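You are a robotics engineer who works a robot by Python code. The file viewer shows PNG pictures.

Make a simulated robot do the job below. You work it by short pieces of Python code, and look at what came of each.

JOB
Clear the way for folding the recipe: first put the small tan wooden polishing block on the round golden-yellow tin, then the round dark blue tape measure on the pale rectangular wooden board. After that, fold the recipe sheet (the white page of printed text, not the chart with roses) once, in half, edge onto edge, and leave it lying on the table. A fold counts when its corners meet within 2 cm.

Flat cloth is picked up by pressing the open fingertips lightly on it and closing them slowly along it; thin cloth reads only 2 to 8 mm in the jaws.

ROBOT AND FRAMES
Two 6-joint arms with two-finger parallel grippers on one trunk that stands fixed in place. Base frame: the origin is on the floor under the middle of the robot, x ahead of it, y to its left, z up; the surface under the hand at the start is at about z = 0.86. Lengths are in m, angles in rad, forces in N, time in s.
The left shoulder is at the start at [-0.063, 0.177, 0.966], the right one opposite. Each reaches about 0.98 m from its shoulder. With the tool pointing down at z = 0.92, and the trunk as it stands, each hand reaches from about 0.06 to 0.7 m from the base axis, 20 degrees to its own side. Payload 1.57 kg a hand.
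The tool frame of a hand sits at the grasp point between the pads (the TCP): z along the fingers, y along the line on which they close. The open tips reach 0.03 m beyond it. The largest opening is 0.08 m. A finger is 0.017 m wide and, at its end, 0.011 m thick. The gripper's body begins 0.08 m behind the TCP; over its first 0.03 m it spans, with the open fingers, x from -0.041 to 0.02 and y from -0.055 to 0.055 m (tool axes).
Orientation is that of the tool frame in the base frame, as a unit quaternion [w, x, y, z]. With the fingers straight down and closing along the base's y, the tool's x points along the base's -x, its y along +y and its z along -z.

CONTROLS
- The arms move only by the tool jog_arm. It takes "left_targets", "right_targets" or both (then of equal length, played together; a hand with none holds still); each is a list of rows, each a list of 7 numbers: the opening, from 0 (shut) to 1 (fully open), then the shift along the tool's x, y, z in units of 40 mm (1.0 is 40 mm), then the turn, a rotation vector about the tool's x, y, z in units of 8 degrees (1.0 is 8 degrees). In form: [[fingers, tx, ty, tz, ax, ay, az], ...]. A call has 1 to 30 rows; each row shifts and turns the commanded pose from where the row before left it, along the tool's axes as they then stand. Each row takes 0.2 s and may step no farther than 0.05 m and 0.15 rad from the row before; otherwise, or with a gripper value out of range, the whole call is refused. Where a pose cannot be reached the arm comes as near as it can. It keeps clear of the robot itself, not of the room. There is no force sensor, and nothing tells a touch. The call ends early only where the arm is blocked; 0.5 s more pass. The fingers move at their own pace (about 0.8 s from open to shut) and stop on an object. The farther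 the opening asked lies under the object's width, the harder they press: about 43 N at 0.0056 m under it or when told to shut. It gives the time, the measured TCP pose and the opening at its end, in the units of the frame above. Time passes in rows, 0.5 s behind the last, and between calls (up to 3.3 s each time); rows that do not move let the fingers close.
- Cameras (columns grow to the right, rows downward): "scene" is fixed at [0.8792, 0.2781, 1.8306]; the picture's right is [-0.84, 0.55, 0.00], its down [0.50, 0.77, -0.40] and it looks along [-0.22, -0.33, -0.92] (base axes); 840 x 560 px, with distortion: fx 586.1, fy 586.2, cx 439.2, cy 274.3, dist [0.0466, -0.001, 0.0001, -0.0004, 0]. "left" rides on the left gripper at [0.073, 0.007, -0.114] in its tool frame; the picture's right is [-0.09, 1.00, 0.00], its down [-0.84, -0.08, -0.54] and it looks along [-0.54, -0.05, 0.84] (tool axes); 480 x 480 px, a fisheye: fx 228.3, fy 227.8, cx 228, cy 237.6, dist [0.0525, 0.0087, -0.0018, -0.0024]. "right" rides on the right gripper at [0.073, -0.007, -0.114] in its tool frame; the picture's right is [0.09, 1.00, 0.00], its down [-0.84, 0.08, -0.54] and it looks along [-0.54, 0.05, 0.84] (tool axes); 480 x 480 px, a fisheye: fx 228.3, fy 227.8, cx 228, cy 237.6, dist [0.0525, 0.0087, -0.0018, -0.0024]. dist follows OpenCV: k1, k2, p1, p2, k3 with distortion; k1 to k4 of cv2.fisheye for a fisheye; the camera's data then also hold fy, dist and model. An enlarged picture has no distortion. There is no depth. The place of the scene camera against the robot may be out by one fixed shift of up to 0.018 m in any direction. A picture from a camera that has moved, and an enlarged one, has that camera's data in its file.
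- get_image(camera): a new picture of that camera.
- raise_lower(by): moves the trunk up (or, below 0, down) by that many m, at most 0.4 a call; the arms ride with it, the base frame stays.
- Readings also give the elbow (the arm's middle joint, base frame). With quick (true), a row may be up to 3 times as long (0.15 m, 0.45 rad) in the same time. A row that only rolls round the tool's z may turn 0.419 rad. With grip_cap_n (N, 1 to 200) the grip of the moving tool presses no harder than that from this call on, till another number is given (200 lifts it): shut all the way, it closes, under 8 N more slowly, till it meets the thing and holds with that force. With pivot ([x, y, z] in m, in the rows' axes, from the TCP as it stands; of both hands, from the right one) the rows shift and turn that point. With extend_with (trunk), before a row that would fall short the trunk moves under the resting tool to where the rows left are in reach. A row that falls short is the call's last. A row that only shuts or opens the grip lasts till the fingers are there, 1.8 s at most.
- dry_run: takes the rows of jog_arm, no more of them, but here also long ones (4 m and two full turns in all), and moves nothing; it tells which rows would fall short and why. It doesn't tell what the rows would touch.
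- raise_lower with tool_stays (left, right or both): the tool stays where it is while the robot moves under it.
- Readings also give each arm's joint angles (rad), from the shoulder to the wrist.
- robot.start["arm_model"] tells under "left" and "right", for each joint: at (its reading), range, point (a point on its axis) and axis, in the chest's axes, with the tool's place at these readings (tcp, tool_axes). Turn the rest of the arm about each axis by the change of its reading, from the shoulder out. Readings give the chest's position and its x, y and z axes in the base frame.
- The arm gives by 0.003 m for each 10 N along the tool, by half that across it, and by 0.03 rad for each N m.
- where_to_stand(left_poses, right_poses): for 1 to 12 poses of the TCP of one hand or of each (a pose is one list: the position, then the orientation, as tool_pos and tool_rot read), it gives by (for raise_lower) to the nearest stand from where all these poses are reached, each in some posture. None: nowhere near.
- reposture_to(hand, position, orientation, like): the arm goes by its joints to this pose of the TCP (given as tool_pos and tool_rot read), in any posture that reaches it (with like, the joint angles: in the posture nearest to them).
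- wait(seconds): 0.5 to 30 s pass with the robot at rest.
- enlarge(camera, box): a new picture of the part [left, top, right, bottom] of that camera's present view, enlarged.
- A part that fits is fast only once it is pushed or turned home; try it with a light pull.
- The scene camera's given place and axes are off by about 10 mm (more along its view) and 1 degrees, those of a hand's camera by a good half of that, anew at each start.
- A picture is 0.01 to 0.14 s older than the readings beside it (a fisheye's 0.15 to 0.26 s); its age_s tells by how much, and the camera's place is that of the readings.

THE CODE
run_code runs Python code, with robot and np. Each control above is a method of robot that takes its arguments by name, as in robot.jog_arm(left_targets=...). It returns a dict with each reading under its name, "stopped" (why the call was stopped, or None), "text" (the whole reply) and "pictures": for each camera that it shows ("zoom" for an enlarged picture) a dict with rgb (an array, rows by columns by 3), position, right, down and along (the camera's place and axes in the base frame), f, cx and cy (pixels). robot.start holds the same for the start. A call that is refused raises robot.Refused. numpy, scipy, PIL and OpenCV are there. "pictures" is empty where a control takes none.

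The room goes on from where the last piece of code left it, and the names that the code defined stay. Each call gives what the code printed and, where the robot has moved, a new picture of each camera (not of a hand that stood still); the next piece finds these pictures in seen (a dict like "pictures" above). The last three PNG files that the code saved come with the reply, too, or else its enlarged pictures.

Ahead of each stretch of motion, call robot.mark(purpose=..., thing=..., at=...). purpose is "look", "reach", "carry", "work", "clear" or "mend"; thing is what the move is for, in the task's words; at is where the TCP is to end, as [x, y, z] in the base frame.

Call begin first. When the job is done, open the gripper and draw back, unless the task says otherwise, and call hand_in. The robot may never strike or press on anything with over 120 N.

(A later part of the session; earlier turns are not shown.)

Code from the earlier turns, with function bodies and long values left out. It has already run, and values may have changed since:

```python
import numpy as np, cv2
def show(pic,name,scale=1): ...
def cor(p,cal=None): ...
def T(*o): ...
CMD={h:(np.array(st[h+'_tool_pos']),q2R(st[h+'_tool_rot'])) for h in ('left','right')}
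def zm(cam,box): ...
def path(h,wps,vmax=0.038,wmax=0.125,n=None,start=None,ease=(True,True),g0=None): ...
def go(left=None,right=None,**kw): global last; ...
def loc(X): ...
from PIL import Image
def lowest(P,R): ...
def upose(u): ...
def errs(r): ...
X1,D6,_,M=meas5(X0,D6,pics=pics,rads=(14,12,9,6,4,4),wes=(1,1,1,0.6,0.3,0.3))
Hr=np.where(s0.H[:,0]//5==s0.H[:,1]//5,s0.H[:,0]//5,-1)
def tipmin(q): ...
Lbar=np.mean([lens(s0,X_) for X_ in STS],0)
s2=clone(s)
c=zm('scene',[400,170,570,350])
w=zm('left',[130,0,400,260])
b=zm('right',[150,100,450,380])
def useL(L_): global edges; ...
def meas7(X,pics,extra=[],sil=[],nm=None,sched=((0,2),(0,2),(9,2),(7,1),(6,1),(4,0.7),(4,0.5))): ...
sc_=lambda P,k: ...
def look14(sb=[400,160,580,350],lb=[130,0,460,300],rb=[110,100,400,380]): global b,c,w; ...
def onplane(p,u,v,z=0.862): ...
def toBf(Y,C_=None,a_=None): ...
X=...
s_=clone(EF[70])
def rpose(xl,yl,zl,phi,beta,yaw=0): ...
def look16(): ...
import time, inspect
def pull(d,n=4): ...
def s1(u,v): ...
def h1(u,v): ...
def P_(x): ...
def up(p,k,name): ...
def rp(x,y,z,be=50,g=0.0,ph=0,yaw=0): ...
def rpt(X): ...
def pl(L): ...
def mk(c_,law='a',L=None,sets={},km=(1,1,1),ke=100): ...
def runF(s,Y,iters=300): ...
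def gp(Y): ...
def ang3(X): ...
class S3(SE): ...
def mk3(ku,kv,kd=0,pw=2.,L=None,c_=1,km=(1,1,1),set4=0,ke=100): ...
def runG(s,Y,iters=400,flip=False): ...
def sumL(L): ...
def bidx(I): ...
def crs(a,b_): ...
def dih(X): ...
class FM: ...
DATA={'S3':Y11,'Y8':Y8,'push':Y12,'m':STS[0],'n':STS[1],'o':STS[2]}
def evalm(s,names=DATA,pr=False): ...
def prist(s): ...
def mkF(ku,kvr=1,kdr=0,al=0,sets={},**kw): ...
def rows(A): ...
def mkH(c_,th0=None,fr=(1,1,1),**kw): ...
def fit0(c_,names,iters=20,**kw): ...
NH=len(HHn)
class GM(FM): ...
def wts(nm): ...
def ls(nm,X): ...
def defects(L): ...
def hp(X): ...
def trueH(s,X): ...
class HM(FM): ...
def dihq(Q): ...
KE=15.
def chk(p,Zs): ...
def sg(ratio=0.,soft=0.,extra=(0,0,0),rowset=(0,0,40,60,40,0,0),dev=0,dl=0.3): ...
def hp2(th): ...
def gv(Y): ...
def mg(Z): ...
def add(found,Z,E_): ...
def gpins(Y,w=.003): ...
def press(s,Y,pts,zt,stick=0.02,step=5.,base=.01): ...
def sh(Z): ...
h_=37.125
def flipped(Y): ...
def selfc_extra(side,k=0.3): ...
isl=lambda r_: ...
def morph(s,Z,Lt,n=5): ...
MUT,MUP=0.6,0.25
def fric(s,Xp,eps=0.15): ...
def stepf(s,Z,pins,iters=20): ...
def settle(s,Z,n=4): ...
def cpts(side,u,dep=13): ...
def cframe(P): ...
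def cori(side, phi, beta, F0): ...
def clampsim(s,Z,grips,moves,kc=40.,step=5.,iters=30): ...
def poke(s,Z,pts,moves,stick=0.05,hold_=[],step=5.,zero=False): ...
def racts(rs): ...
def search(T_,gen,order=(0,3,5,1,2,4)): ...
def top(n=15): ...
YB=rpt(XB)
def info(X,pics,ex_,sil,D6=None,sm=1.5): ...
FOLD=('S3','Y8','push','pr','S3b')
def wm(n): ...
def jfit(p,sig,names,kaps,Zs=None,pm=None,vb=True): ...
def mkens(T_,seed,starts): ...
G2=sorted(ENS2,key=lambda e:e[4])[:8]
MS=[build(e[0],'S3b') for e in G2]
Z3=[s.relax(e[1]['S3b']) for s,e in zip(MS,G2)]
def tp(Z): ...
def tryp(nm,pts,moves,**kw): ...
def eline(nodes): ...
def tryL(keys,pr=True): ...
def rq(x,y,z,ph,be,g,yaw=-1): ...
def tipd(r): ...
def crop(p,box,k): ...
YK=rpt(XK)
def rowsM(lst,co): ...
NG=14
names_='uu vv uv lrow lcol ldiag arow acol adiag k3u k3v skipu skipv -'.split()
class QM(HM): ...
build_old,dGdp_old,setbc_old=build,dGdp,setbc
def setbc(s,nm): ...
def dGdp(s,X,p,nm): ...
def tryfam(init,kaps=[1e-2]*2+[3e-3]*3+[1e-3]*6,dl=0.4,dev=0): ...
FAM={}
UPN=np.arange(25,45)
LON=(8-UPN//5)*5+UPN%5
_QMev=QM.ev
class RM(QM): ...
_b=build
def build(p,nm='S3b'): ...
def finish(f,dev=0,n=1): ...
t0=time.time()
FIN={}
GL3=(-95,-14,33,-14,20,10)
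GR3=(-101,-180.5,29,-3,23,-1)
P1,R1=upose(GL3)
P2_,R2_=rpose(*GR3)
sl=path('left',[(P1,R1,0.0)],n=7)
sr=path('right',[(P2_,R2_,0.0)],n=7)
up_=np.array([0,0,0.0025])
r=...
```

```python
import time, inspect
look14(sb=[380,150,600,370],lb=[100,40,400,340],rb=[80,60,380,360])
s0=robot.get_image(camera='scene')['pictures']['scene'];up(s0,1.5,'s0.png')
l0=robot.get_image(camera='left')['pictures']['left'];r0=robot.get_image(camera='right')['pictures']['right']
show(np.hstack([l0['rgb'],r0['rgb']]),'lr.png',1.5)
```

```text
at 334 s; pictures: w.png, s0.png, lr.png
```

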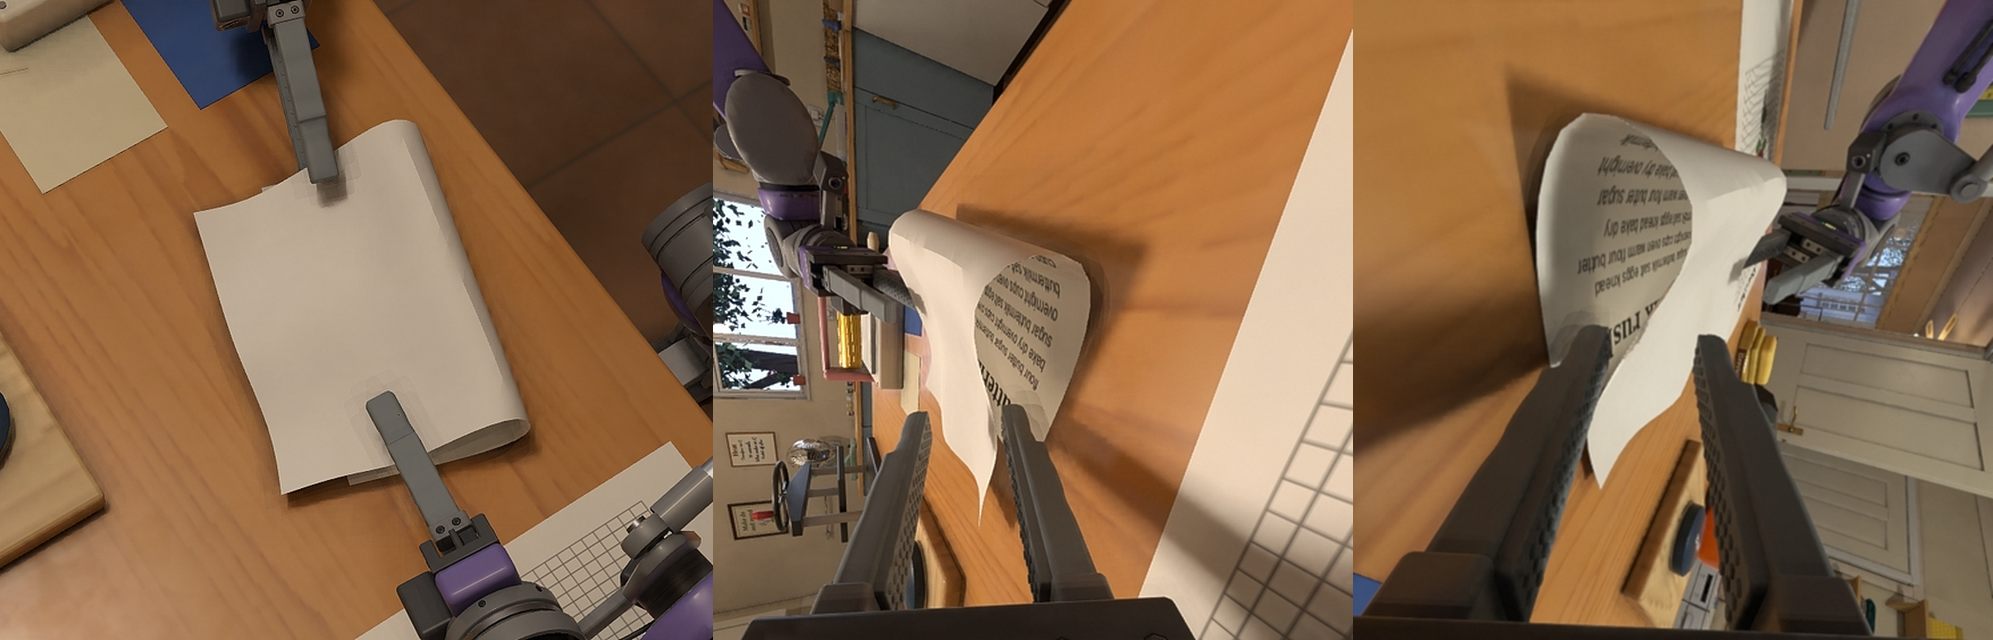

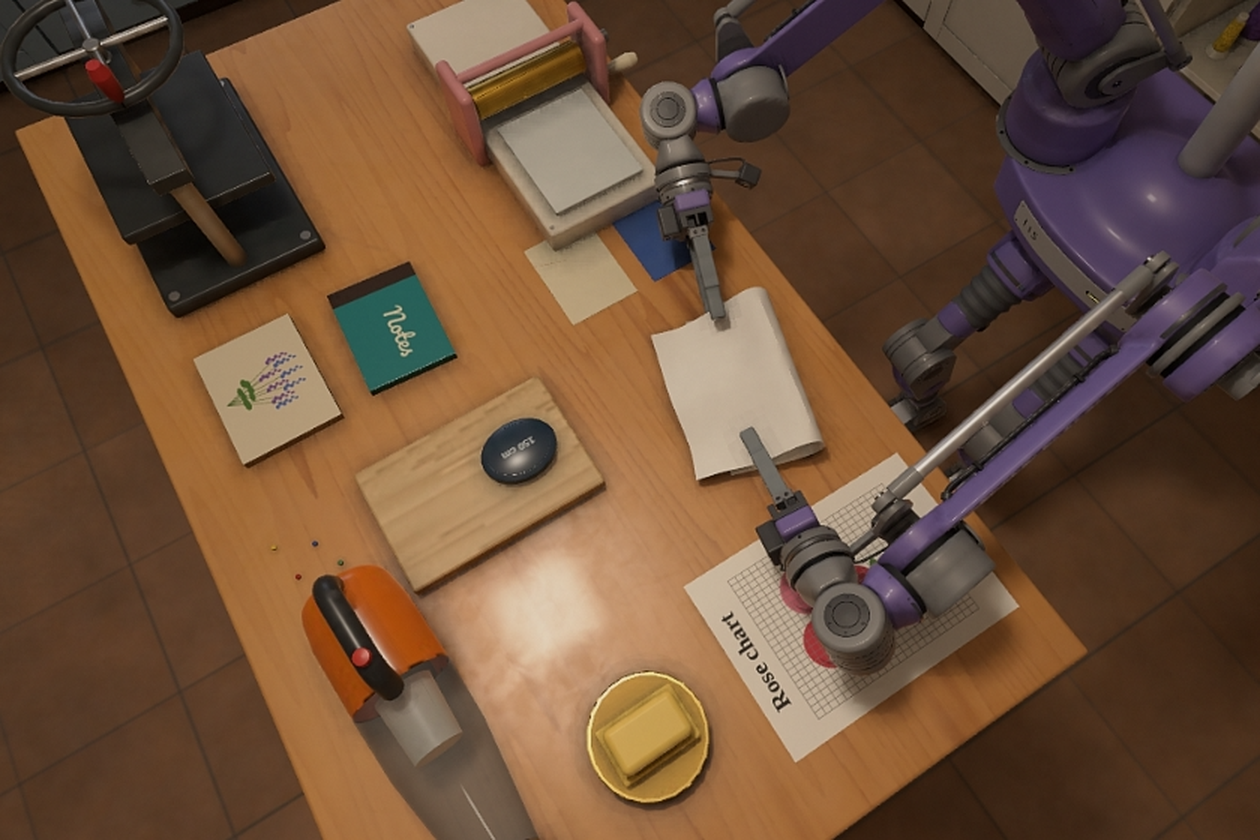

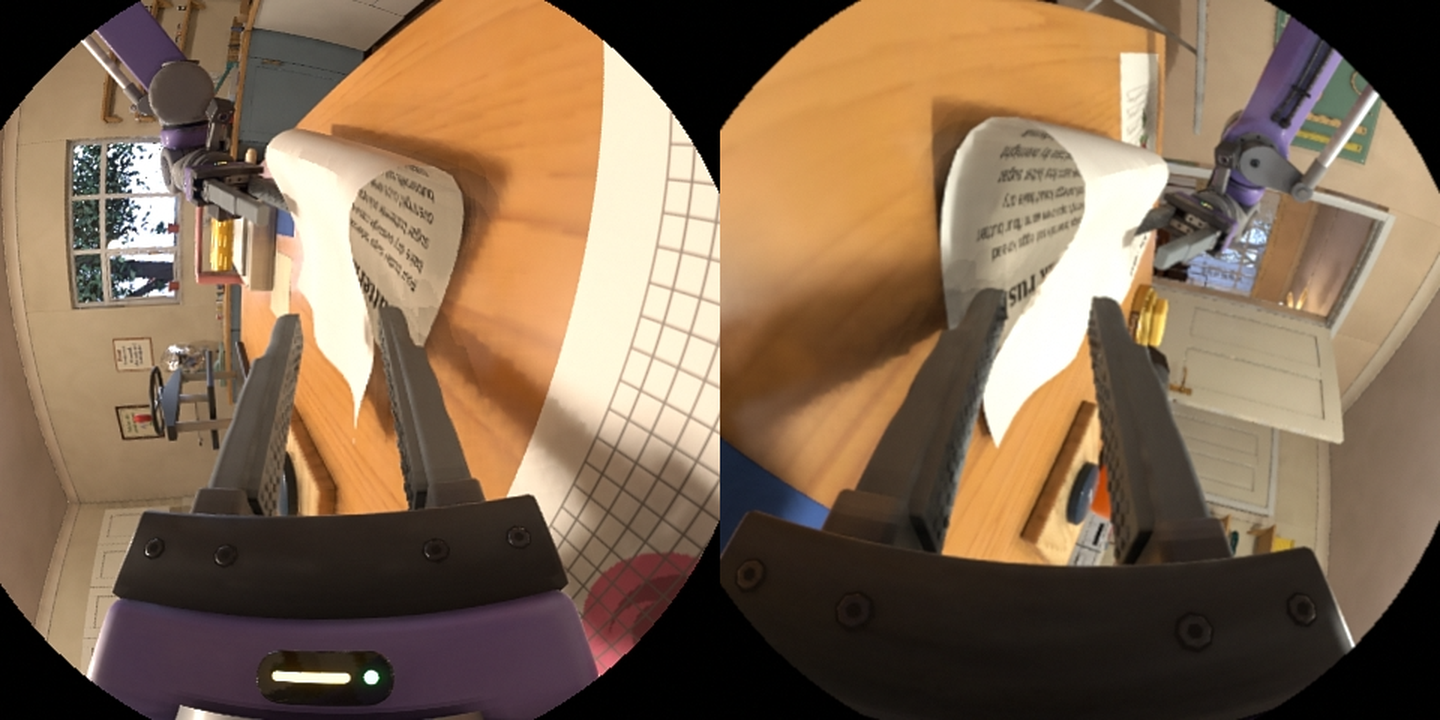

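```python
np.set_printoptions(linewidth=200,suppress=True,precision=1)
for nm in ['YB','Y8','YK']:
    print(nm);print(globals()[nm].reshape(9,15).round(0))
```

```text
YB
[[ -25.   -0.    1.  -29.  -53.    6.  -32. -105.    4.  -35. -156.    9.  -39. -208.    1.]
 [ -61.    2.    1.  -65.  -50.    1.  -69. -102.    3.  -72. -153.    6.  -76. -206.    3.]
 [ -98.    5.    1. -101.  -47.    4. -105.  -99.    1. -109. -151.    2. -112. -203.    3.]
 [-135.    7.    6. -138.  -45.    6. -142.  -97.    6. -145. -149.    7. -149. -202.    9.]
 [-147.    8.   41. -152.  -44.   40. -153.  -96.   41. -153. -148.   43. -151. -200.   46.]
 [-112.    4.   41. -115.  -46.   40. -120.  -96.   30. -120. -147.   25. -115. -198.   36.]
 [ -77.    2.   29.  -84.  -47.   21.  -82.  -97.   25.  -84. -146.   14.  -83. -199.   17.]
 [ -41.    0.   22.  -48.  -49.   10.  -45.  -97.   29.  -47. -146.    9.  -49. -197.    5.]
 [  -9.    2.    4.  -12.  -50.    3.   -9.  -97.   26.  -10. -146.    6.  -13. -197.   12.]]
Y8
[[   0.    0.    3.    0.  -52.    1.    0. -104.    1.    1. -156.    1.    0. -209.    1.]
 [ -36.   -0.    1.  -36.  -52.    1.  -36. -104.    1.  -36. -156.    1.  -37. -209.    1.]
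 [ -74.   -0.    2.  -73.  -52.    2.  -73. -104.    1.  -73. -156.    1.  -73. -209.    2.]
 [-111.   -0.    5. -110.  -52.    6. -110. -104.    5. -110. -156.    5. -110. -209.    6.]
 [-139.   -0.   29. -139.  -52.   27. -139. -104.   28. -137. -156.   31. -132. -208.   36.]
 [-107.   -2.   47. -107.  -52.   44. -105. -103.   37. -100. -153.   28.  -95. -205.   37.]
 [ -75.    0.   29.  -75.  -50.   26.  -68.  -99.   31.  -62. -150.   30.  -58. -202.   37.]
 [ -40.    2.   19.  -40.  -48.   13.  -32.  -93.   37.  -26. -146.   34.  -21. -198.   34.]
 [  -5.    5.    4.   -4.  -47.    3.    4.  -89.   35.   11. -141.   32.   13. -191.   46.]]
YK
[[ -60.  -12.    4.  -68.  -63.    2.  -78. -115.    1.  -87. -166.    1.  -98. -217.    1.]
 [ -95.   -5.    3. -104.  -57.    3. -114. -108.    3. -123. -158.    3. -134. -210.    2.]
 [-132.    1.    6. -140.  -50.    6. -150. -101.    5. -160. -151.    5. -171. -202.    4.]
 [-157.    6.   33. -165.  -45.   33. -172.  -97.   35. -177. -149.   37. -179. -201.   39.]
 [-146.    5.   67. -149.  -46.   66. -148.  -98.   63. -148. -150.   60. -146. -203.   54.]
 [-112.    4.   57. -120.  -45.   44. -120.  -96.   42. -119. -148.   36. -110. -197.   51.]
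 [ -80.    4.   38.  -84.  -46.   45.  -83.  -97.   39.  -84. -146.   24.  -75. -194.   42.]
 [ -44.    3.   45.  -49.  -47.   35.  -46.  -98.   44.  -49. -142.   15.  -44. -194.   22.]
 [  -7.   -0.   47.  -13.  -47.   28.   -9.  -98.   40.  -12. -140.    9.   -8. -191.   19.]]
at 334 s; pictures: none, as the robot has not moved
```

```python
print(c['rgb'].shape,w['rgb'].shape,b['rgb'].shape)
up(c,1.5,'c.png');up(w,2,'l.png');up(b,2,'r.png')
```

```text
(564, 840, 3) (480, 480, 3) (480, 480, 3)
at 334 s; pictures: c.png, l.png, r.png
```

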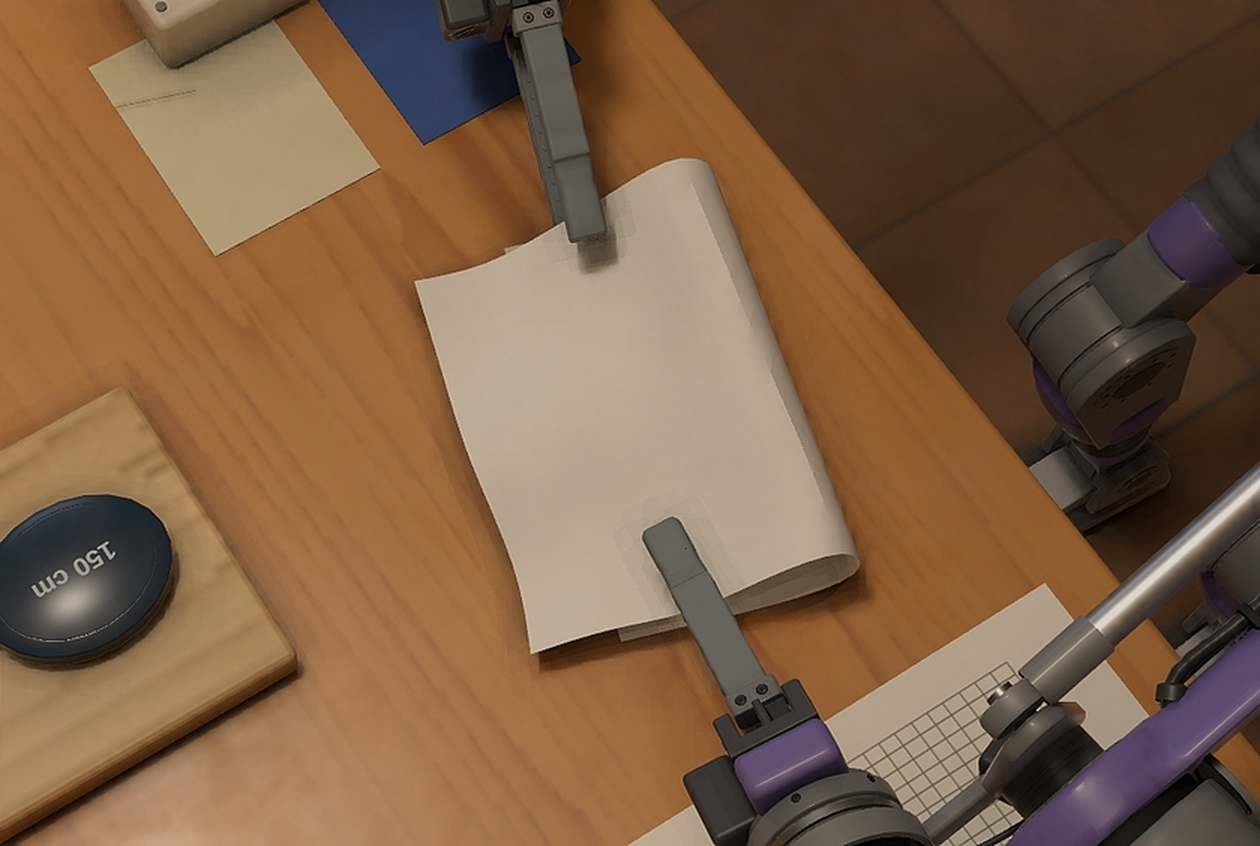

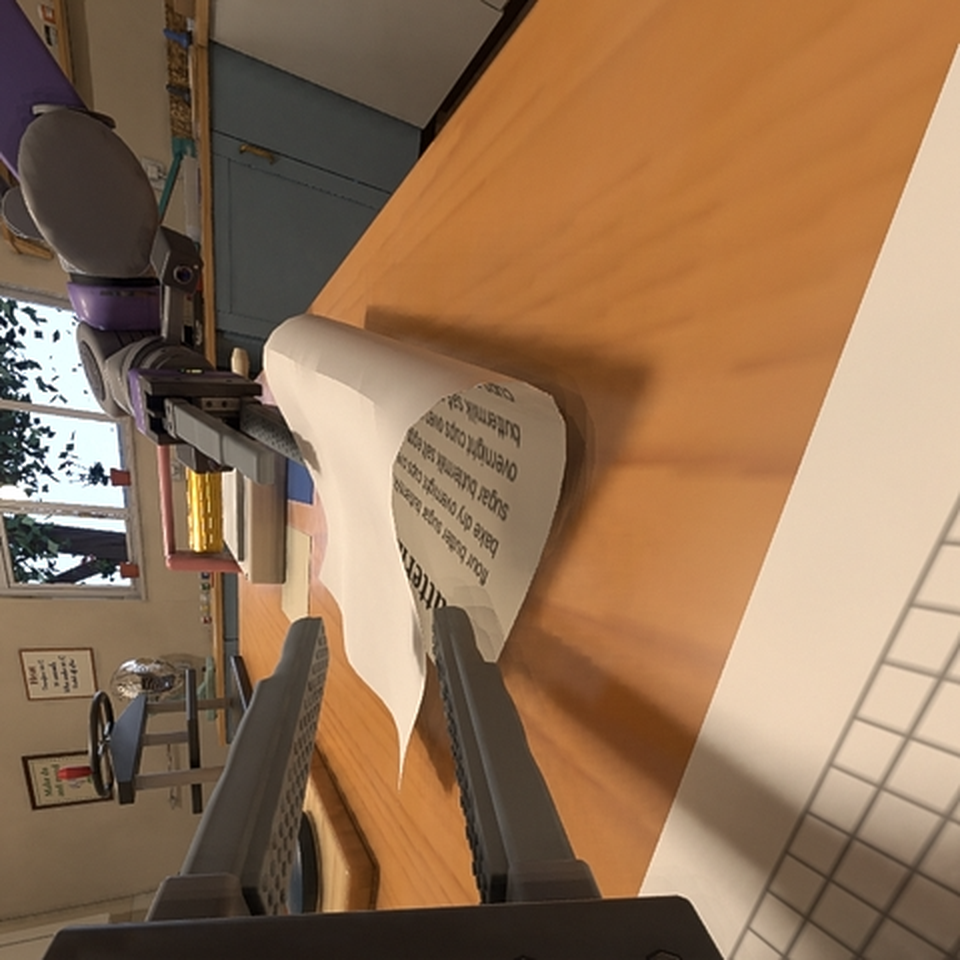

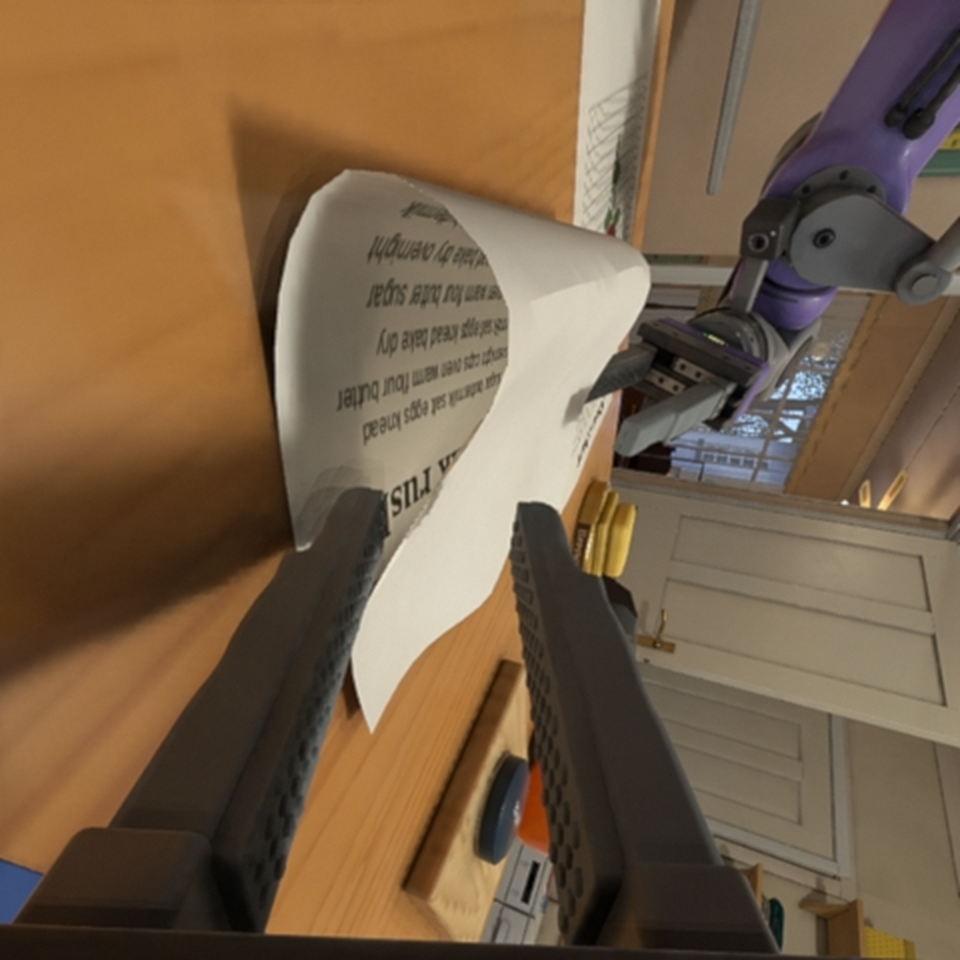

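```python
z1=zm('right',[235,160,315,240]);z2=zm('left',[170,140,250,220]);z3=zm('left',[200,200,290,290])
show(np.hstack([z1['rgb'],z2['rgb'],z3['rgb']]),'z.png',1.4)
print(loc(cor(b)['position']),loc(cor(w)['position']))
```

```text
[-155.2 -295.2   83.3] [-180.5  110.1   95. ]
at 334 s; pictures: none, as the robot has not moved
```

View /tmp/z.png

```text
The path /tmp/z.png does not exist. Please provide a valid path.
```

```python
import os;print(os.getcwd())
show(np.hstack([z1['rgb'],z2['rgb'],z3['rgb']]),'z2.png',1.4)
```

```text
/workdir/runs/start0
at 334 s; pictures: none, as the robot has not moved
```

```python
print([z['rgb'].shape for z in (z1,z2,z3)])
Image.fromarray(np.hstack([z1['rgb'],z2['rgb'],z3['rgb']])).resize((1800,600)).save('w.png')
print(os.listdir('.')[:50])
```

```text
[(480, 480, 3), (480, 480, 3), (480, 480, 3)]
['o3.png', 'full.png', 'now.json', 'a5.png', '.link', 's0.png', 'e2.png', 'w2.png', 'r.png', 't.png', 'l_tin.png', 'm2.png', 'a2.png', 'r_fing.png', 'L.png', 'wz.png', '.new', 'a.png', 's_tin.png', 'ev2.png', '.mark', 's_tape.png', 'c2.png', 'tex.png', 'c.png', 's.png', 'h.png', 'pm.png', 'a6.png', 'w.png', 'lr.png', 't3.png', '.shown', 'm1.png', 'o1.png', 'd.png', 'l.png', 'z.png', 'e5.png', 'b2.png', 'p0.png', 't2.png', 'hands.png', 's_block.png', 'printed.txt', 'c1.png', 'c3.png', 'w0.png', 'l_sheet.png', 'o2.png']
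at 334 s; pictures: w.png
```

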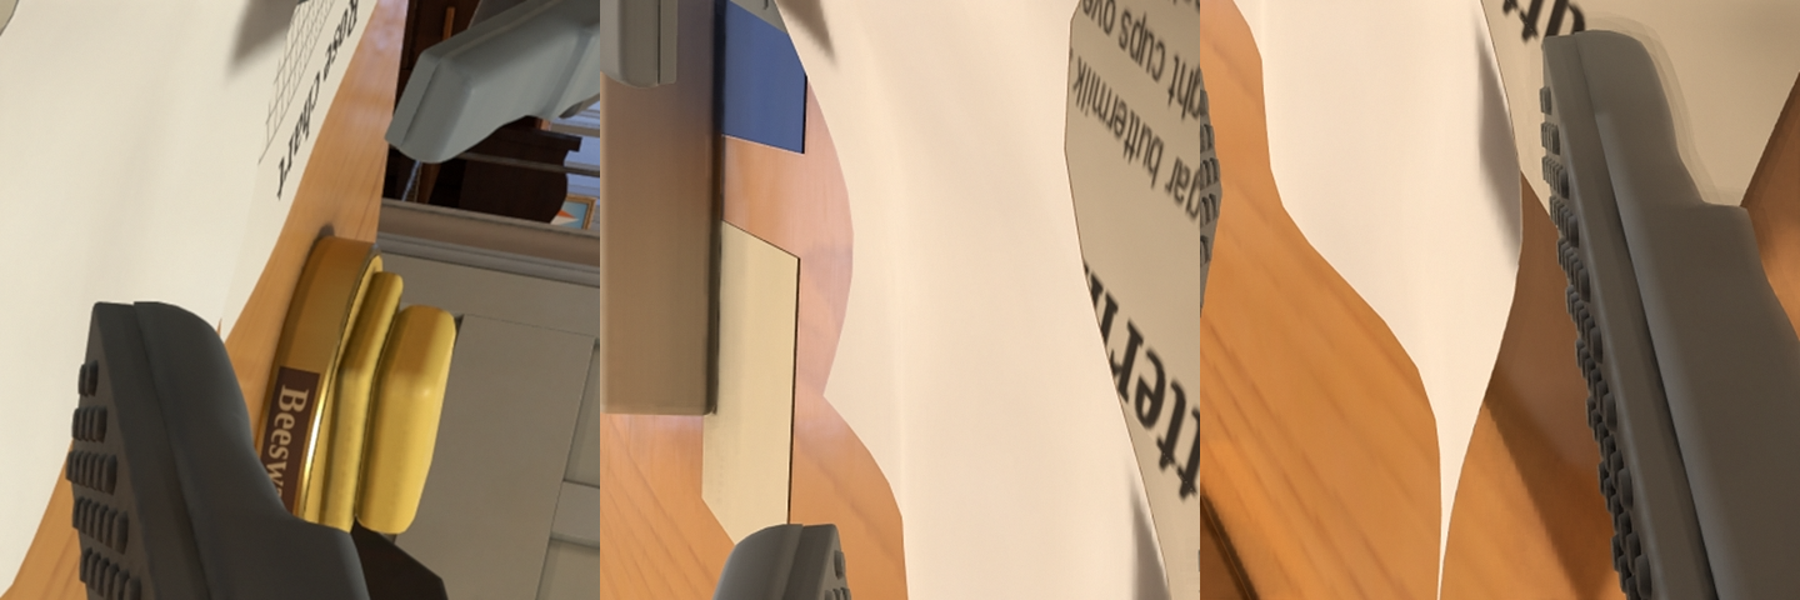

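```python
ex_=[(0,np.array([[297,210],[297,0],[0,0],[0,210.]]),sc_([(415,282),(532,654),(622,642),(505,249)],1.5),3),
(1,np.array([[297,210],[0,210.]]),sc_([(372,733),(299,551)],2),2),
(2,np.array([[297,0.]]),sc_([(400,792)],2),2)]
sil=[(1,'R',sc_([(283,470),(275,380),(278,290),(290,240),(312,195),(347,170),(400,176),(440,200),(480,245),(505,290),(510,350),(495,400),(460,455),(410,535),(372,595),(352,660)],2),1.),
(1,'N',sc_([(392,700),(415,660),(450,630),(485,600),(505,560)],2),1.),
(2,'L',sc_([(505,645),(530,575),(555,510),(567,440),(555,397),(520,380),(485,382),(450,397),(410,430),(394,470),(396,530),(412,590),(425,650),(427,680),(413,730)],2),1.),
(2,'N',sc_([(397,735),(380,700),(352,668),(342,620),(325,590)],2),1.),
(0,'N',sc_([(430,335),(450,395),(470,460),(492,505),(512,560),(522,610)],1.5),1.5),
(0,'L',sc_([(570,644),(610,631),(660,620),(745,590),(790,566),(830,555),(650,636),(780,605),(820,593)],1.5),1.5),
(0,'R',sc_([(450,274),(490,262),(540,235),(620,189),(650,169),(680,158)],1.5),1.5)]
Yg=YK.copy().reshape(9,5,3);Yg[5:,:,0]-=15;Yg[5:,:,2]-=np.array([12,18,25,25])[:,None];Yg[:,:,2]=np.maximum(Yg[:,:,2],2);Yg[:5,:,1]+=np.linspace(10,0,5)[:,None];Yg[:4,:,0]+=np.linspace(-8,20,5)[None]*np.array([1,1,1,.5])[:,None]
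useL(Lbar); X,D6,M=meas7(toBf(Yg.reshape(-1,3)),[c,b,w],ex_,sil,sched=((0,2),(0,2),(0,1),(0,1),(6,1),(4,1))); useL(None); YO=rpt(X);print(D6)
```

```text
Traceback (most recent call last):
  File "code411", line 12, in <module>
    useL(Lbar); X,D6,M=meas7(toBf(Yg.reshape(-1,3)),[c,b,w],ex_,sil,sched=((0,2),(0,2),(0,1),(0,1),(6,1),(4,1))); useL(None); YO=rpt(X);print(D6)
                       ~~~~~^^^^^^^^^^^^^^^^^^^^^^^^^^^^^^^^^^^^^^^^^^^^^^^^^^^^^^^^^^^^^^^^^^^^^^^^^^^^^^^^^^^^
  File "code304", line 27, in meas7
    X,D6,cs=gnfit(X,cams,tt,D6,'b',we,wcam=wc,ni=9,nj=5,wsm=0.003 if rad else 0.02)
            ~~~~~^^^^^^^^^^^^^^^^^^^^^^^^^^^^^^^^^^^^^^^^^^^^^^^^^^^^^^^^^^^^^^^^^^
  File "code211", line 23, in gnfit
    E,L0,U=edges(ni,nj,dg);n=ni*nj;nc=len(cams);D6=np.zeros((nc,6)) if D6 is None else D6.copy();Rg=D2(ni,nj)
           ~~~~~^^^^^^^^^^
  File "code304", line 14, in edges
    m={tuple(sorted(e_)):l for e_,l in zip(s0.E.tolist(),L_)};L=np.array([m[tuple(sorted(e_))] for e_ in E.tolist()])
                                           ^^^^
AttributeError: 'dict' object has no attribute 'E'
at 334 s; pictures: none, as the robot has not moved
```

```python
useL(None)
G=globals()
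print([(k,type(v).__name__) for k,v in G.items() if hasattr(v,'E') and hasattr(v,'ang')][:40])
print([k for k,v in G.items() if inspect.isclass(v) and v.__module__ not in ('builtins',) and not k.startswith('_')])
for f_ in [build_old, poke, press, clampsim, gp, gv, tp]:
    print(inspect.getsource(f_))
print(type(MS),len(MS),type(MS[0]),type(Z3),type(G2),type(FIN))
```

```text
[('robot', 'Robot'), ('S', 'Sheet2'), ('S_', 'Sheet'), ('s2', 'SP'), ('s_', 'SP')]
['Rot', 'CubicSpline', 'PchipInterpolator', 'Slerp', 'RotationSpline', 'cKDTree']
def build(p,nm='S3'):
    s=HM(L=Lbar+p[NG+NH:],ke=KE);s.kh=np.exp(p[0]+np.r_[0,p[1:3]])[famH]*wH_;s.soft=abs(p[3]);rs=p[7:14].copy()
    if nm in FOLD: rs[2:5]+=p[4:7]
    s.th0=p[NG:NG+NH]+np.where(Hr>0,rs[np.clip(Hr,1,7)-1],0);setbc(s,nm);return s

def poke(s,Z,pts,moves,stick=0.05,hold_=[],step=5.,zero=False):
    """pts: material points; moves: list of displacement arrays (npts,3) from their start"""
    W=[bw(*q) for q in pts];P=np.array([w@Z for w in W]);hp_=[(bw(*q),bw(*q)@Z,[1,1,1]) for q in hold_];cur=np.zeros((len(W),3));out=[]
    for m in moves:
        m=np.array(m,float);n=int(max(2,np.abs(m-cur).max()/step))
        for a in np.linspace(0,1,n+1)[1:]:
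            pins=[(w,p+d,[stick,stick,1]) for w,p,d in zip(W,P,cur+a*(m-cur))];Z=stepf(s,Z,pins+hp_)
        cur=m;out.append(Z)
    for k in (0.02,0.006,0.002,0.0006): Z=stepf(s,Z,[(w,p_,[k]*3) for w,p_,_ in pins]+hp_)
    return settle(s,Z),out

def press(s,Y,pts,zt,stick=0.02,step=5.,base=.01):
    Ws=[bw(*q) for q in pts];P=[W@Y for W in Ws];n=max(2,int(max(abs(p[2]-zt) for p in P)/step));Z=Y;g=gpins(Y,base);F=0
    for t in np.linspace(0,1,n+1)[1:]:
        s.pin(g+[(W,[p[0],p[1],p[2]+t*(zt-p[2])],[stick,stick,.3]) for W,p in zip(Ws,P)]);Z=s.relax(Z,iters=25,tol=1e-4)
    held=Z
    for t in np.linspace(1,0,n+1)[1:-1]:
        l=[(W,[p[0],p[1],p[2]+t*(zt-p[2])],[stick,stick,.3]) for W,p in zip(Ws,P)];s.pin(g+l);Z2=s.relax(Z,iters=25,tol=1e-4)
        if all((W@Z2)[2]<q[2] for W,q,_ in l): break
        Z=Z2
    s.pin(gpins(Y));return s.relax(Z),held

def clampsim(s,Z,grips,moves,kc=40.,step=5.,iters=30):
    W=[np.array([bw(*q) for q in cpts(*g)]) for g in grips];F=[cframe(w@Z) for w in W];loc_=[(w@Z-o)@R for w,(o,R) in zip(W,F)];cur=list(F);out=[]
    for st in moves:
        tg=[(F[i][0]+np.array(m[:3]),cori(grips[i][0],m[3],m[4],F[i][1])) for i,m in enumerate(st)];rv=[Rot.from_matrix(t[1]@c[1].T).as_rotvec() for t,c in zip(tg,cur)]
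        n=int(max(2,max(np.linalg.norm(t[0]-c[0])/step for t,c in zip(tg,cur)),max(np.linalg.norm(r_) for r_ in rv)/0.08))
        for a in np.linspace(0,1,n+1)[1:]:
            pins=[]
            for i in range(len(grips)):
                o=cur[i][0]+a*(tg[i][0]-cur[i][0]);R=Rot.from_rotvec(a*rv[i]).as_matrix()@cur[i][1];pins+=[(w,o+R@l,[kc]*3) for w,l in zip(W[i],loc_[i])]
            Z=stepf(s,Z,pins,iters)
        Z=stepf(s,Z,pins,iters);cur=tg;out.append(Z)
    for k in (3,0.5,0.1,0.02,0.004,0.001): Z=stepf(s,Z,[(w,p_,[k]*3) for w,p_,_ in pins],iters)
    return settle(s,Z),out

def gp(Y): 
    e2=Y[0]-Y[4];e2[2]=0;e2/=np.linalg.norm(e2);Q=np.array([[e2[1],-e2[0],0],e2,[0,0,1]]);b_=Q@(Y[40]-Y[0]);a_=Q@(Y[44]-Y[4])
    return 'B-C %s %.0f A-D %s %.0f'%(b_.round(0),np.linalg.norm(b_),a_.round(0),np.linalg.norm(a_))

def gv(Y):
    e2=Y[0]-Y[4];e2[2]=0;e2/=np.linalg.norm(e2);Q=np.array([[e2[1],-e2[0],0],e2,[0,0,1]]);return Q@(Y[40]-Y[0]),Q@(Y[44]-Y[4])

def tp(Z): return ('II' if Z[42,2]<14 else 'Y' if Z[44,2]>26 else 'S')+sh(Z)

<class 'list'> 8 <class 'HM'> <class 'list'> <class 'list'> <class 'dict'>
at 334 s; pictures: none, as the robot has not moved
```

```python
print(s2.E.shape,s_.E.shape,Lbar.shape,Z3[0].shape,(s2.E==s_.E).all(),(MS[0].E==s2.E).all())
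print(np.abs(np.linalg.norm(YB[s2.E[:,0]]-YB[s2.E[:,1]],axis=1)-Lbar).max())
s0=s2
useL(Lbar); X,D6,M=meas7(toBf(Yg.reshape(-1,3)),[c,b,w],ex_,sil,sched=((0,2),(0,2),(0,1),(0,1),(6,1),(4,1))); useL(None); YO=rpt(X);print(D6)
```

```text
Traceback (most recent call last):
  File "code413", line 1, in <module>
    print(s2.E.shape,s_.E.shape,Lbar.shape,Z3[0].shape,(s2.E==s_.E).all(),(MS[0].E==s2.E).all())
                                                                           ^^^^^^^
AttributeError: 'HM' object has no attribute 'E'. Did you mean: 'En'?
at 334 s; pictures: none, as the robot has not moved
```

```python
print(s2.E.shape,s_.E.shape,Lbar.shape,Z3[0].shape,(s2.E==s_.E).all())
print(np.abs(np.linalg.norm(YB[s2.E[:,0]]-YB[s2.E[:,1]],axis=1)-Lbar).max())
s0=s2
useL(Lbar); X,D6,M=meas7(toBf(Yg.reshape(-1,3)),[c,b,w],ex_,sil,sched=((0,2),(0,2),(0,1),(0,1),(6,1),(4,1))); useL(None); YO=rpt(X);print(D6)
```

```text
(108, 2) (108, 2) (108,) (45, 3) True
0.4352443492911888
[5, 1] [  1.8   0.  164.2 365.6   2.6  20.4  10.8   4.   14.6   7.5   5.   10.3  75.6   1.2   0.4  72. ]
[[ 1. 12. 10.  7.  1.]
 [ 3.  6. 16. 17.  1.]
 [ 4. 10. 19. 28.  1.]
 [19. 22. 27. 34. 29.]
 [55. 56. 56. 58. 59.]
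 [48. 33. 31. 27. 43.]
 [30. 30. 25. 10. 29.]
 [29. 20. 30.  3.  6.]
 [24. 11. 25. 14. 15.]]
[[ -68.    5.    1.  -69.  -98.   10.  -73. -202.    1.]
 [-105.    6.    3. -106.  -98.   16. -109. -200.    1.]
 [-142.    6.    4. -143.  -98.   19. -143. -194.    1.]
 [-176.    7.   19. -179.  -99.   27. -160. -204.   29.]
 [-165.    7.   55. -157.  -96.   56. -142. -201.   59.]
 [-130.    7.   48. -133.  -94.   31. -113. -193.   43.]
 [ -99.    8.   30.  -96.  -93.   25.  -81. -192.   29.]
 [ -62.    8.   29.  -59.  -93.   30.  -54. -193.    6.]
 [ -25.    8.   24.  -22.  -90.   25.  -19. -191.   15.]]
 v1[10 -2 -9 18] v2[18 13 -5 17] v3[ 89  99 117  82] v4[ 79  91  88 116] v5[ -8 -43 -49   0] v6[ -3   6 -33 -13] v7[ -8  23  -3 -56] other 60
B-C [44.  3. 23.] 49.2 A-D [53. 10. 15.] 56.2
[[ -0.3  -0.3  -0.1  -0.3  -0.1   0.2]
 [-15.3  -0.5  13.7  11.7  -3.    3.2]
 [  3.3   6.3   2.5   0.    5.4   4. ]]
at 334 s; pictures: none, as the robot has not moved
```

```python
A_=T((c,*sc_((415,282),1.5)),(b,*sc_((372,733),2)));B_=T((c,*sc_((532,654),1.5)),(w,*sc_((400,792),2)))
print(A_,B_)
for q in [(622,642),(505,249)]: print(loc(onplane(c,*sc_(q,1.5))))
print(loc(onplane(b,*sc_((299,551),2))),loc(onplane(w,*sc_((497,660),2))))
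print([k for k,v in G.items() if inspect.isfunction(v) and v.__code__.co_filename.startswith('code')])
```

```text
(array([ 0.6, -0.2,  0.9]), [0.0008, 0.0008]) (array([0.7, 0. , 0.9]), [0.0019, 0.0019])
[-67.4   5.8   1. ]
[ -69.  -202.2    1. ]
[ -94.4 -205.4    1. ] [-97.4   6.6   1. ]
['show', 'zoom', 'ray', 'hit', 'proj', 'tri', 'q2R', 'R2q', 'cor', 'projN', 'ortho', 'toolpt', 'bundle', 'T', 'grid', 'orow', 'Rz', 'Ry', 'Rx', 'ori', 'pose', 'ws', 'mkrows', 'dry', 'okk', 'ik', 'zm', 'uv', 'path', 'rep', 'go', 'hold', 's1', 'dots', 'img', 'sh', 'Hh', 'tilt', 'both', 'h15', 'edgeprof', 'Gpose', 'tipof', 'elastica', 'px', 'sideview', 'f', 'thmin', 'Npose', 'elast2', 'Lpose', 'oinv', 'look', 'pl', 'chain', 'solve', 'Vp', 'hitplane', 'top', 'solve2', 'desc', 'res', 'add', 'gen', 'ray_', 'onplane', 'prof', 'enh', 'sdf', 'loc', 'along', 'sheet_', 'ld', 'setrow', 'setcol', 'rows', 'withforce', 'edgeview', 'fromedge', 'look2', 'look3', 'ov', 'pinch_sim', 'L2B', 'Rp', 'look4', 'oi', 'scp', 'setdiag', 'setframe', 'con', 'look5', 'con2', 'o2X', 'curve3d', 'look6', 'skewinit', 'relax', 'BC', 'look7', 'desc_', 'tile', 'edgeview2', 'onz', 'edgeang', 'show_', 'stretch', 'oimg', 'setseg', 'lowest', 'L3', 'RP_', 'look8', 'onz2', 'ties', 'selfgap', 'comb', 'square', 'clampties', 'pinties', 'f_', 'lowties', 'sheet_of', 'prof_', 'flapR', 'upose', 'look9', 'look10', 'o3', 'dark', 'crW', 'basis', 'mk', 'D2', 'fit2d', 'lift', 'draw', 's24', 'dense', 'eW', 'camx', 'dcurve', 'geo', 'res_geo', 'darkN', 'sg', 'res_all', 'mat', 'bsW', 'basisK', 'gv', 'edges', 'isofit', 'wpts', 'raysys', 'redo', 'crop', 'inview', 'handaxes', 'tool_of', 'tipview', 'sc_', 'rayz', 'onedge', 'sub1', 'linW', 'ccW', 'camof', 'prj', 'gnfit', 'ptterm', 'zterm', 'surf', 'warp', 'darkM', 'match', 'report', 'tris', 'loop1',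 'loopW', 'tryfit', 'Wf', 'fromwarp', 'mlsops', 'cauchy', 'prefilt', 'Wf_', 'measure', 'takeup', 'sheet3', 'cropz', 'lab', 'o5', 'onpl', 'up', 'rep5', 'W95', 'errs', 'WP', 'fit5', 'meas5', 'op1', 'mkW', '_edges0', 'foldinit', 'gaps', 'tomodel', 'hrow', 'test', 'look11', 'back', 'pix', 'runfree', 'fitsets', 'foldrest', 'bw', 'newsp', 'dragsim', 'clone', 'gripwp', 'interpU', 'setside', 'foldsim', 'drawX', 'arcW', 'presssim', 'release', 'fullfold', 'P_', 'tipmin', 'Sm', 'lens', 'two', 'rms', 'rpics', 'opx', 'ang_', 'meas6', 'bc', 'fitth', 'foldsim2', 'arcW2', 'pressall', 'flat0', 'prebend', 'drawL', 'untwist', 'handdist', 'arcR', 'look12', 'toB', 'toL', 'simW', 'look13', 'rotz', 'silterm', '_edges_saved', 'useL', 'meas7', 'tex', 'look14', 'corners_scene', 'arcp', 'toBf', 'toLf', 'bc2', 'pushpose', 'bcall', 'mkS', 'sens', 'gfit', 'rowset', 'drawH', 'look15', 'flapRr', 'rpose', 'look16', 'pull', 'h1', 'rp', 'rpt', 'runF', 'gp', 'ang3', 'mk3', 'runG', 'sumL', 'bidx', 'crs', 'dih', 'setbc', 'evalm', 'prist', 'mkF', 'mkH', 'fit0', 'build', 'dGdp', 'trueH', 'wts', 'jfit', 'ls', 'defects', 'hp', 'dihq', 'chk', 'hp2', 'mg', 'gpins', 'press', 'flipped', 'selfc_extra', 'isl', 'morph', 'fric', 'stepf', 'settle', 'cpts', 'cframe', 'cori', 'clampsim', 'poke', 'racts', 'search', 'info', 'wm', 'mkens', 'tp', 'tryp', 'eline', 'tryL', 'rq', 'tipd', 'rowsM', 'build_old', 'dGdp_old', 'setbc_old', 'tryfam', '_QMev', '_b', 'finish']
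at 334 s; pictures: none, as the robot has not moved
```

```python
print(loc(A_[0]),loc(B_[0]))
ex_=[(0,np.array([[297,210],[297,0],[0,0],[0,210.]]),sc_([(415,282),(532,654),(622,642),(505,249)],1.5),3),
(1,np.array([[297,210.]]),sc_([(372,733)],2),2),
(2,np.array([[297,0.]]),sc_([(400,792)],2),2)]
Yg=np.zeros((9,5,3));pro=[(-68,1),(-105,1),(-142,3),(-172,22),(-165,56),(-130,46),(-97,28),(-61,20),(-25,17)]
for i,(x_,z_) in enumerate(pro):
    for j in range(5): Yg[i,j]=(x_,6-52*j*(1 if i<5 else 0.95),z_)
useL(Lbar); X,D6,M=meas7(toBf(Yg.reshape(-1,3)),[c,b,w],ex_,sil,sched=((0,2),(0,2),(0,1),(0,1),(9,1),(6,1),(4,1))); useL(None); YO=rpt(X);print(D6)
```

```text
[ -20.8 -192.3    8.2] [-25.5   4.8  17.3]
[72, 55] [ 2.6  2.1  0.6  0.4  3.7  1.6  2.4  4.3  5.3  6.2  5.4  1.1 17.   0.1  0.3  6.5]
[[ 5.  1.  1.  1.  2.]
 [ 1.  1.  1.  1.  1.]
 [ 3.  3.  3.  3.  3.]
 [15. 16. 18. 20. 23.]
 [51. 51. 52. 55. 56.]
 [45. 47. 41. 34. 42.]
 [26. 24. 25. 17. 23.]
 [24. 15. 29.  8.  6.]
 [19.  6. 20.  5. 11.]]
[[ -67.    6.    5.  -68.  -98.    1.  -69. -203.    2.]
 [-103.    7.    1. -104.  -98.    1. -105. -203.    1.]
 [-140.    7.    3. -141.  -98.    3. -142. -203.    3.]
 [-175.    7.   15. -175.  -99.   18. -173. -204.   23.]
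 [-165.    6.   51. -162.  -97.   52. -154. -202.   56.]
 [-130.    6.   45. -129.  -96.   41. -121. -198.   42.]
 [ -98.    7.   26.  -96.  -94.   25.  -89. -197.   23.]
 [ -61.    7.   24.  -58.  -94.   29.  -57. -194.    6.]
 [ -25.    6.   19.  -22.  -91.   20.  -21. -191.   11.]]
 v1[2 2 2 5] v2[18 19 21 25] v3[85 83 84 80] v4[83 75 86 93] v5[25 20 -9  5] v6[-37 -11 -33 -17] v7[ -5  19  -1 -22] other 40
B-C [42. -0. 14.] 44.4 A-D [48. 11.  9.] 49.9
[[-0.1  0.1  0.   0.1 -0.1  0. ]
 [ 0.4  0.1  1.7 -2.   0.9  1.1]
 [ 2.1 -5.3  2.6  0.1  3.1  1.6]]
at 334 s; pictures: none, as the robot has not moved
```

```python
np.set_printoptions(precision=2)
for g_ in G2:
    p_=g_[0];print(np.exp(p_[0]).round(1),p_[1:4],np.degrees(p_[4:7]).round(0),np.degrees(p_[7:14]).round(0),round(g_[4]))
print(list(DATA),FOLD,MUP,MUT,KE)
for k in DATA:
    d_=DATA[k];print(k,type(d_))
for k,v in FIN.items(): print(k,v[4])
print(names_)
for m_,Z_ in zip(MS,Z3): print(gp(Z_),tp(Z_))
```

```text
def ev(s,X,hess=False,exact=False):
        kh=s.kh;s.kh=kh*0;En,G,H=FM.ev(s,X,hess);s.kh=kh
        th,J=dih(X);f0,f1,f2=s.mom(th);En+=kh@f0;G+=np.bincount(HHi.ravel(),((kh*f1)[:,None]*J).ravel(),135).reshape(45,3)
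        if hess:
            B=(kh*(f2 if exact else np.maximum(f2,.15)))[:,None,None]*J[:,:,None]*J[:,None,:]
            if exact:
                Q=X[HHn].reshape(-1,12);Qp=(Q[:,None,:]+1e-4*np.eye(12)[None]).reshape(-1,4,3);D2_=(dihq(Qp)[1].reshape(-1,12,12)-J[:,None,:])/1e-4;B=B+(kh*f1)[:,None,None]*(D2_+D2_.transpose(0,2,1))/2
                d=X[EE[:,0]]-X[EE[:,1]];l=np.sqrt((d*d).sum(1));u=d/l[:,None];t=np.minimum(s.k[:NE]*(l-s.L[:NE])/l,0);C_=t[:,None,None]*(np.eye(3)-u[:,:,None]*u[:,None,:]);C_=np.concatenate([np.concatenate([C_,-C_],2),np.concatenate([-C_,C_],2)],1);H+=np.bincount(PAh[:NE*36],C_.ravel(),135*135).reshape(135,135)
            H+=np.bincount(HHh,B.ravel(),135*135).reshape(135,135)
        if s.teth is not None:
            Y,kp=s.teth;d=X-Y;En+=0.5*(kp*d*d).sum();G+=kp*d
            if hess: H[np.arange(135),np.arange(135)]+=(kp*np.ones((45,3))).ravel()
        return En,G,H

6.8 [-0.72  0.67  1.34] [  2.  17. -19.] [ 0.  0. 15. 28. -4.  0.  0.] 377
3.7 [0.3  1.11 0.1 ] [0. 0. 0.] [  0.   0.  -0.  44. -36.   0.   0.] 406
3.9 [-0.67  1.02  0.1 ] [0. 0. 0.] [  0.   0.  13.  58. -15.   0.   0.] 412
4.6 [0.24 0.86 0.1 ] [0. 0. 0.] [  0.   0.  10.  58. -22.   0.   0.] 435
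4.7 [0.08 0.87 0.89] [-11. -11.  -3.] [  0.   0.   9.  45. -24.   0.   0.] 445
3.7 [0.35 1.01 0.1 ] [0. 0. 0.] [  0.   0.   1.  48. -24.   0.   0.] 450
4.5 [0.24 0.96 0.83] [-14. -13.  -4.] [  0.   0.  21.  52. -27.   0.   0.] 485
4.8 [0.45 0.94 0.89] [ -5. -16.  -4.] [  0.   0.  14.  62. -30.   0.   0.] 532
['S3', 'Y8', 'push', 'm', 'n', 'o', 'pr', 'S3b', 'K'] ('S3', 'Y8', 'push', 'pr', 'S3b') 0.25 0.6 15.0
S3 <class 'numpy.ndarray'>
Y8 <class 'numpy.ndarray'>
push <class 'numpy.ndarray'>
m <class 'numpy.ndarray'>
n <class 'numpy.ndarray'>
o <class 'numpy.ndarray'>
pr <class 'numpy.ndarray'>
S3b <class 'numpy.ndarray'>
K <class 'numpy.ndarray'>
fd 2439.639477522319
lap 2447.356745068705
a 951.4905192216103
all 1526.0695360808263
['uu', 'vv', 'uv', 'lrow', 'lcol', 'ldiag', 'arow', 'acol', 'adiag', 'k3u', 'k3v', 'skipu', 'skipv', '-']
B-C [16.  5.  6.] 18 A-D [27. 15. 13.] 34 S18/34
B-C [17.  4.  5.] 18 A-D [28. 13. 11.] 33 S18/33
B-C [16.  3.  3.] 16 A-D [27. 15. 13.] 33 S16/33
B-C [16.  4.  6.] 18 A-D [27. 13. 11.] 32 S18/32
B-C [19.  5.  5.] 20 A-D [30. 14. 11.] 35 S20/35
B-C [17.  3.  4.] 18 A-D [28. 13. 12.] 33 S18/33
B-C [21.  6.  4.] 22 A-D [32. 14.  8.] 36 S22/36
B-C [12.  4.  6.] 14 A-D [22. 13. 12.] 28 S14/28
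at 334 s; pictures: none, as the robot has not moved
```

```python
import copy
t0=time.time()
def withset(m,ch):
    s=copy.copy(m);s.th0=m.th0.copy()
    for r_,d_ in ch.items(): s.th0[Hr==r_]+=np.radians(d_)
    return s
def rest(s,Z):
    s.pin(gpins(Z));return s.relax(Z)
for ch in [{},{4:20},{4:40},{4:70},{5:30},{5:60},{5:80},{3:-15},{3:-40},{3:30},{2:-30},{6:40},{6:-40},{7:40},{7:-40},{1:30},{1:60}]:
    print(ch,[ (lambda Z:tp(Z)+str(gv(Z)[1].round(0).astype(int)))(rest(withset(MS[i],ch),Z3[i])) for i in (0,1,2,5)])
print(time.time()-t0)
```

```text
{} ['S18/34[27 15 13]', 'S18/33[28 13 11]', 'S16/33[27 15 13]', 'S18/33[28 13 12]']
{4: 20} ['S10/20[10 10 15]', 'Y 3/41[ 6 12 39]', 'S 7/24[11 11 18]', 'Y 3/32[ 9 11 29]']
{4: 40} ['S10/17[ 5  7 14]', 'Y 5/27[ 5  8 25]', 'S 6/20[ 6  9 17]', 'Y 4/27[ 5  9 26]']
{4: 70} ['S10/17[ 0  4 16]', 'S 6/25[ 1  6 24]', 'S 5/19[ 1  6 18]', 'S 6/21[ 1  5 20]']
{5: 30} ['Y 7/34[12 13 28]', 'II36/25[-22   8  10]', 'Y 6/36[18 16 26]', 'Y 6/44[14 17 39]']
{5: 60} ['Y 9/40[13 17 34]', 'II50/42[-41   5   7]', 'Y11/43[15 19 35]', 'Y10/47[13 19 41]']
{5: 80} ['Y33/37[-17  12  31]', 'II57/54[-53   3   5]', 'Y15/45[14 22 37]', 'S18/30[14 17 20]']
{3: -15} ['S10/22[-1  7 21]', 'Y14/47[ 6 18 43]', 'Y 6/36[12 17 29]', 'Y12/45[ 8 18 40]']
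{3: -40} ['Y 7/37[-5  8 35]', 'Y18/53[ 2 20 49]', 'Y14/48[ 4 21 43]', 'Y16/50[ 4 20 46]']
{3: 30} ['S46/53[50 10 14]', 'S44/55[53 10 10]', 'S37/49[46 12  9]', 'S44/56[54 11  9]']
{2: -30} ['S 9/23[ 5  9 20]', 'Y 8/43[12 15 38]', 'S 6/33[14 16 25]', 'Y 6/41[13 16 35]']
{6: 40} ['Y 9/34[10 13 30]', 'II49/35[-34   8   7]', 'S15/28[18 17 14]', 'II21/29[15 18 17]']
{6: -40} ['S60/56[53  2 20]', 'S26/39[36 13  9]', 'S20/34[29 14 11]', 'S31/44[41 15  8]']
{7: 40} ['Y68/64[59 -3 25]', 'S25/44[40 12 15]', 'S14/33[26 14 14]', 'S16/33[28 13 12]']
{7: -40} ['S21/38[32 16 13]', 'S20/35[31 14  9]', 'S16/34[29 16  8]', 'S23/40[36 15  8]']
{1: 30} ['S11/17[13 10  0]', 'S31/44[41 14 -7]', 'S16/29[25 15 -3]', 'S26/39[36 14 -4]']
{1: 60} ['S31/32[ 26  10 -15]', 'S52/62[ 56  14 -23]', 'S35/41[ 35  15 -15]', 'S46/58[ 51  15 -22]']
2.8037590980529785
at 334 s; pictures: none, as the robot has not moved
```

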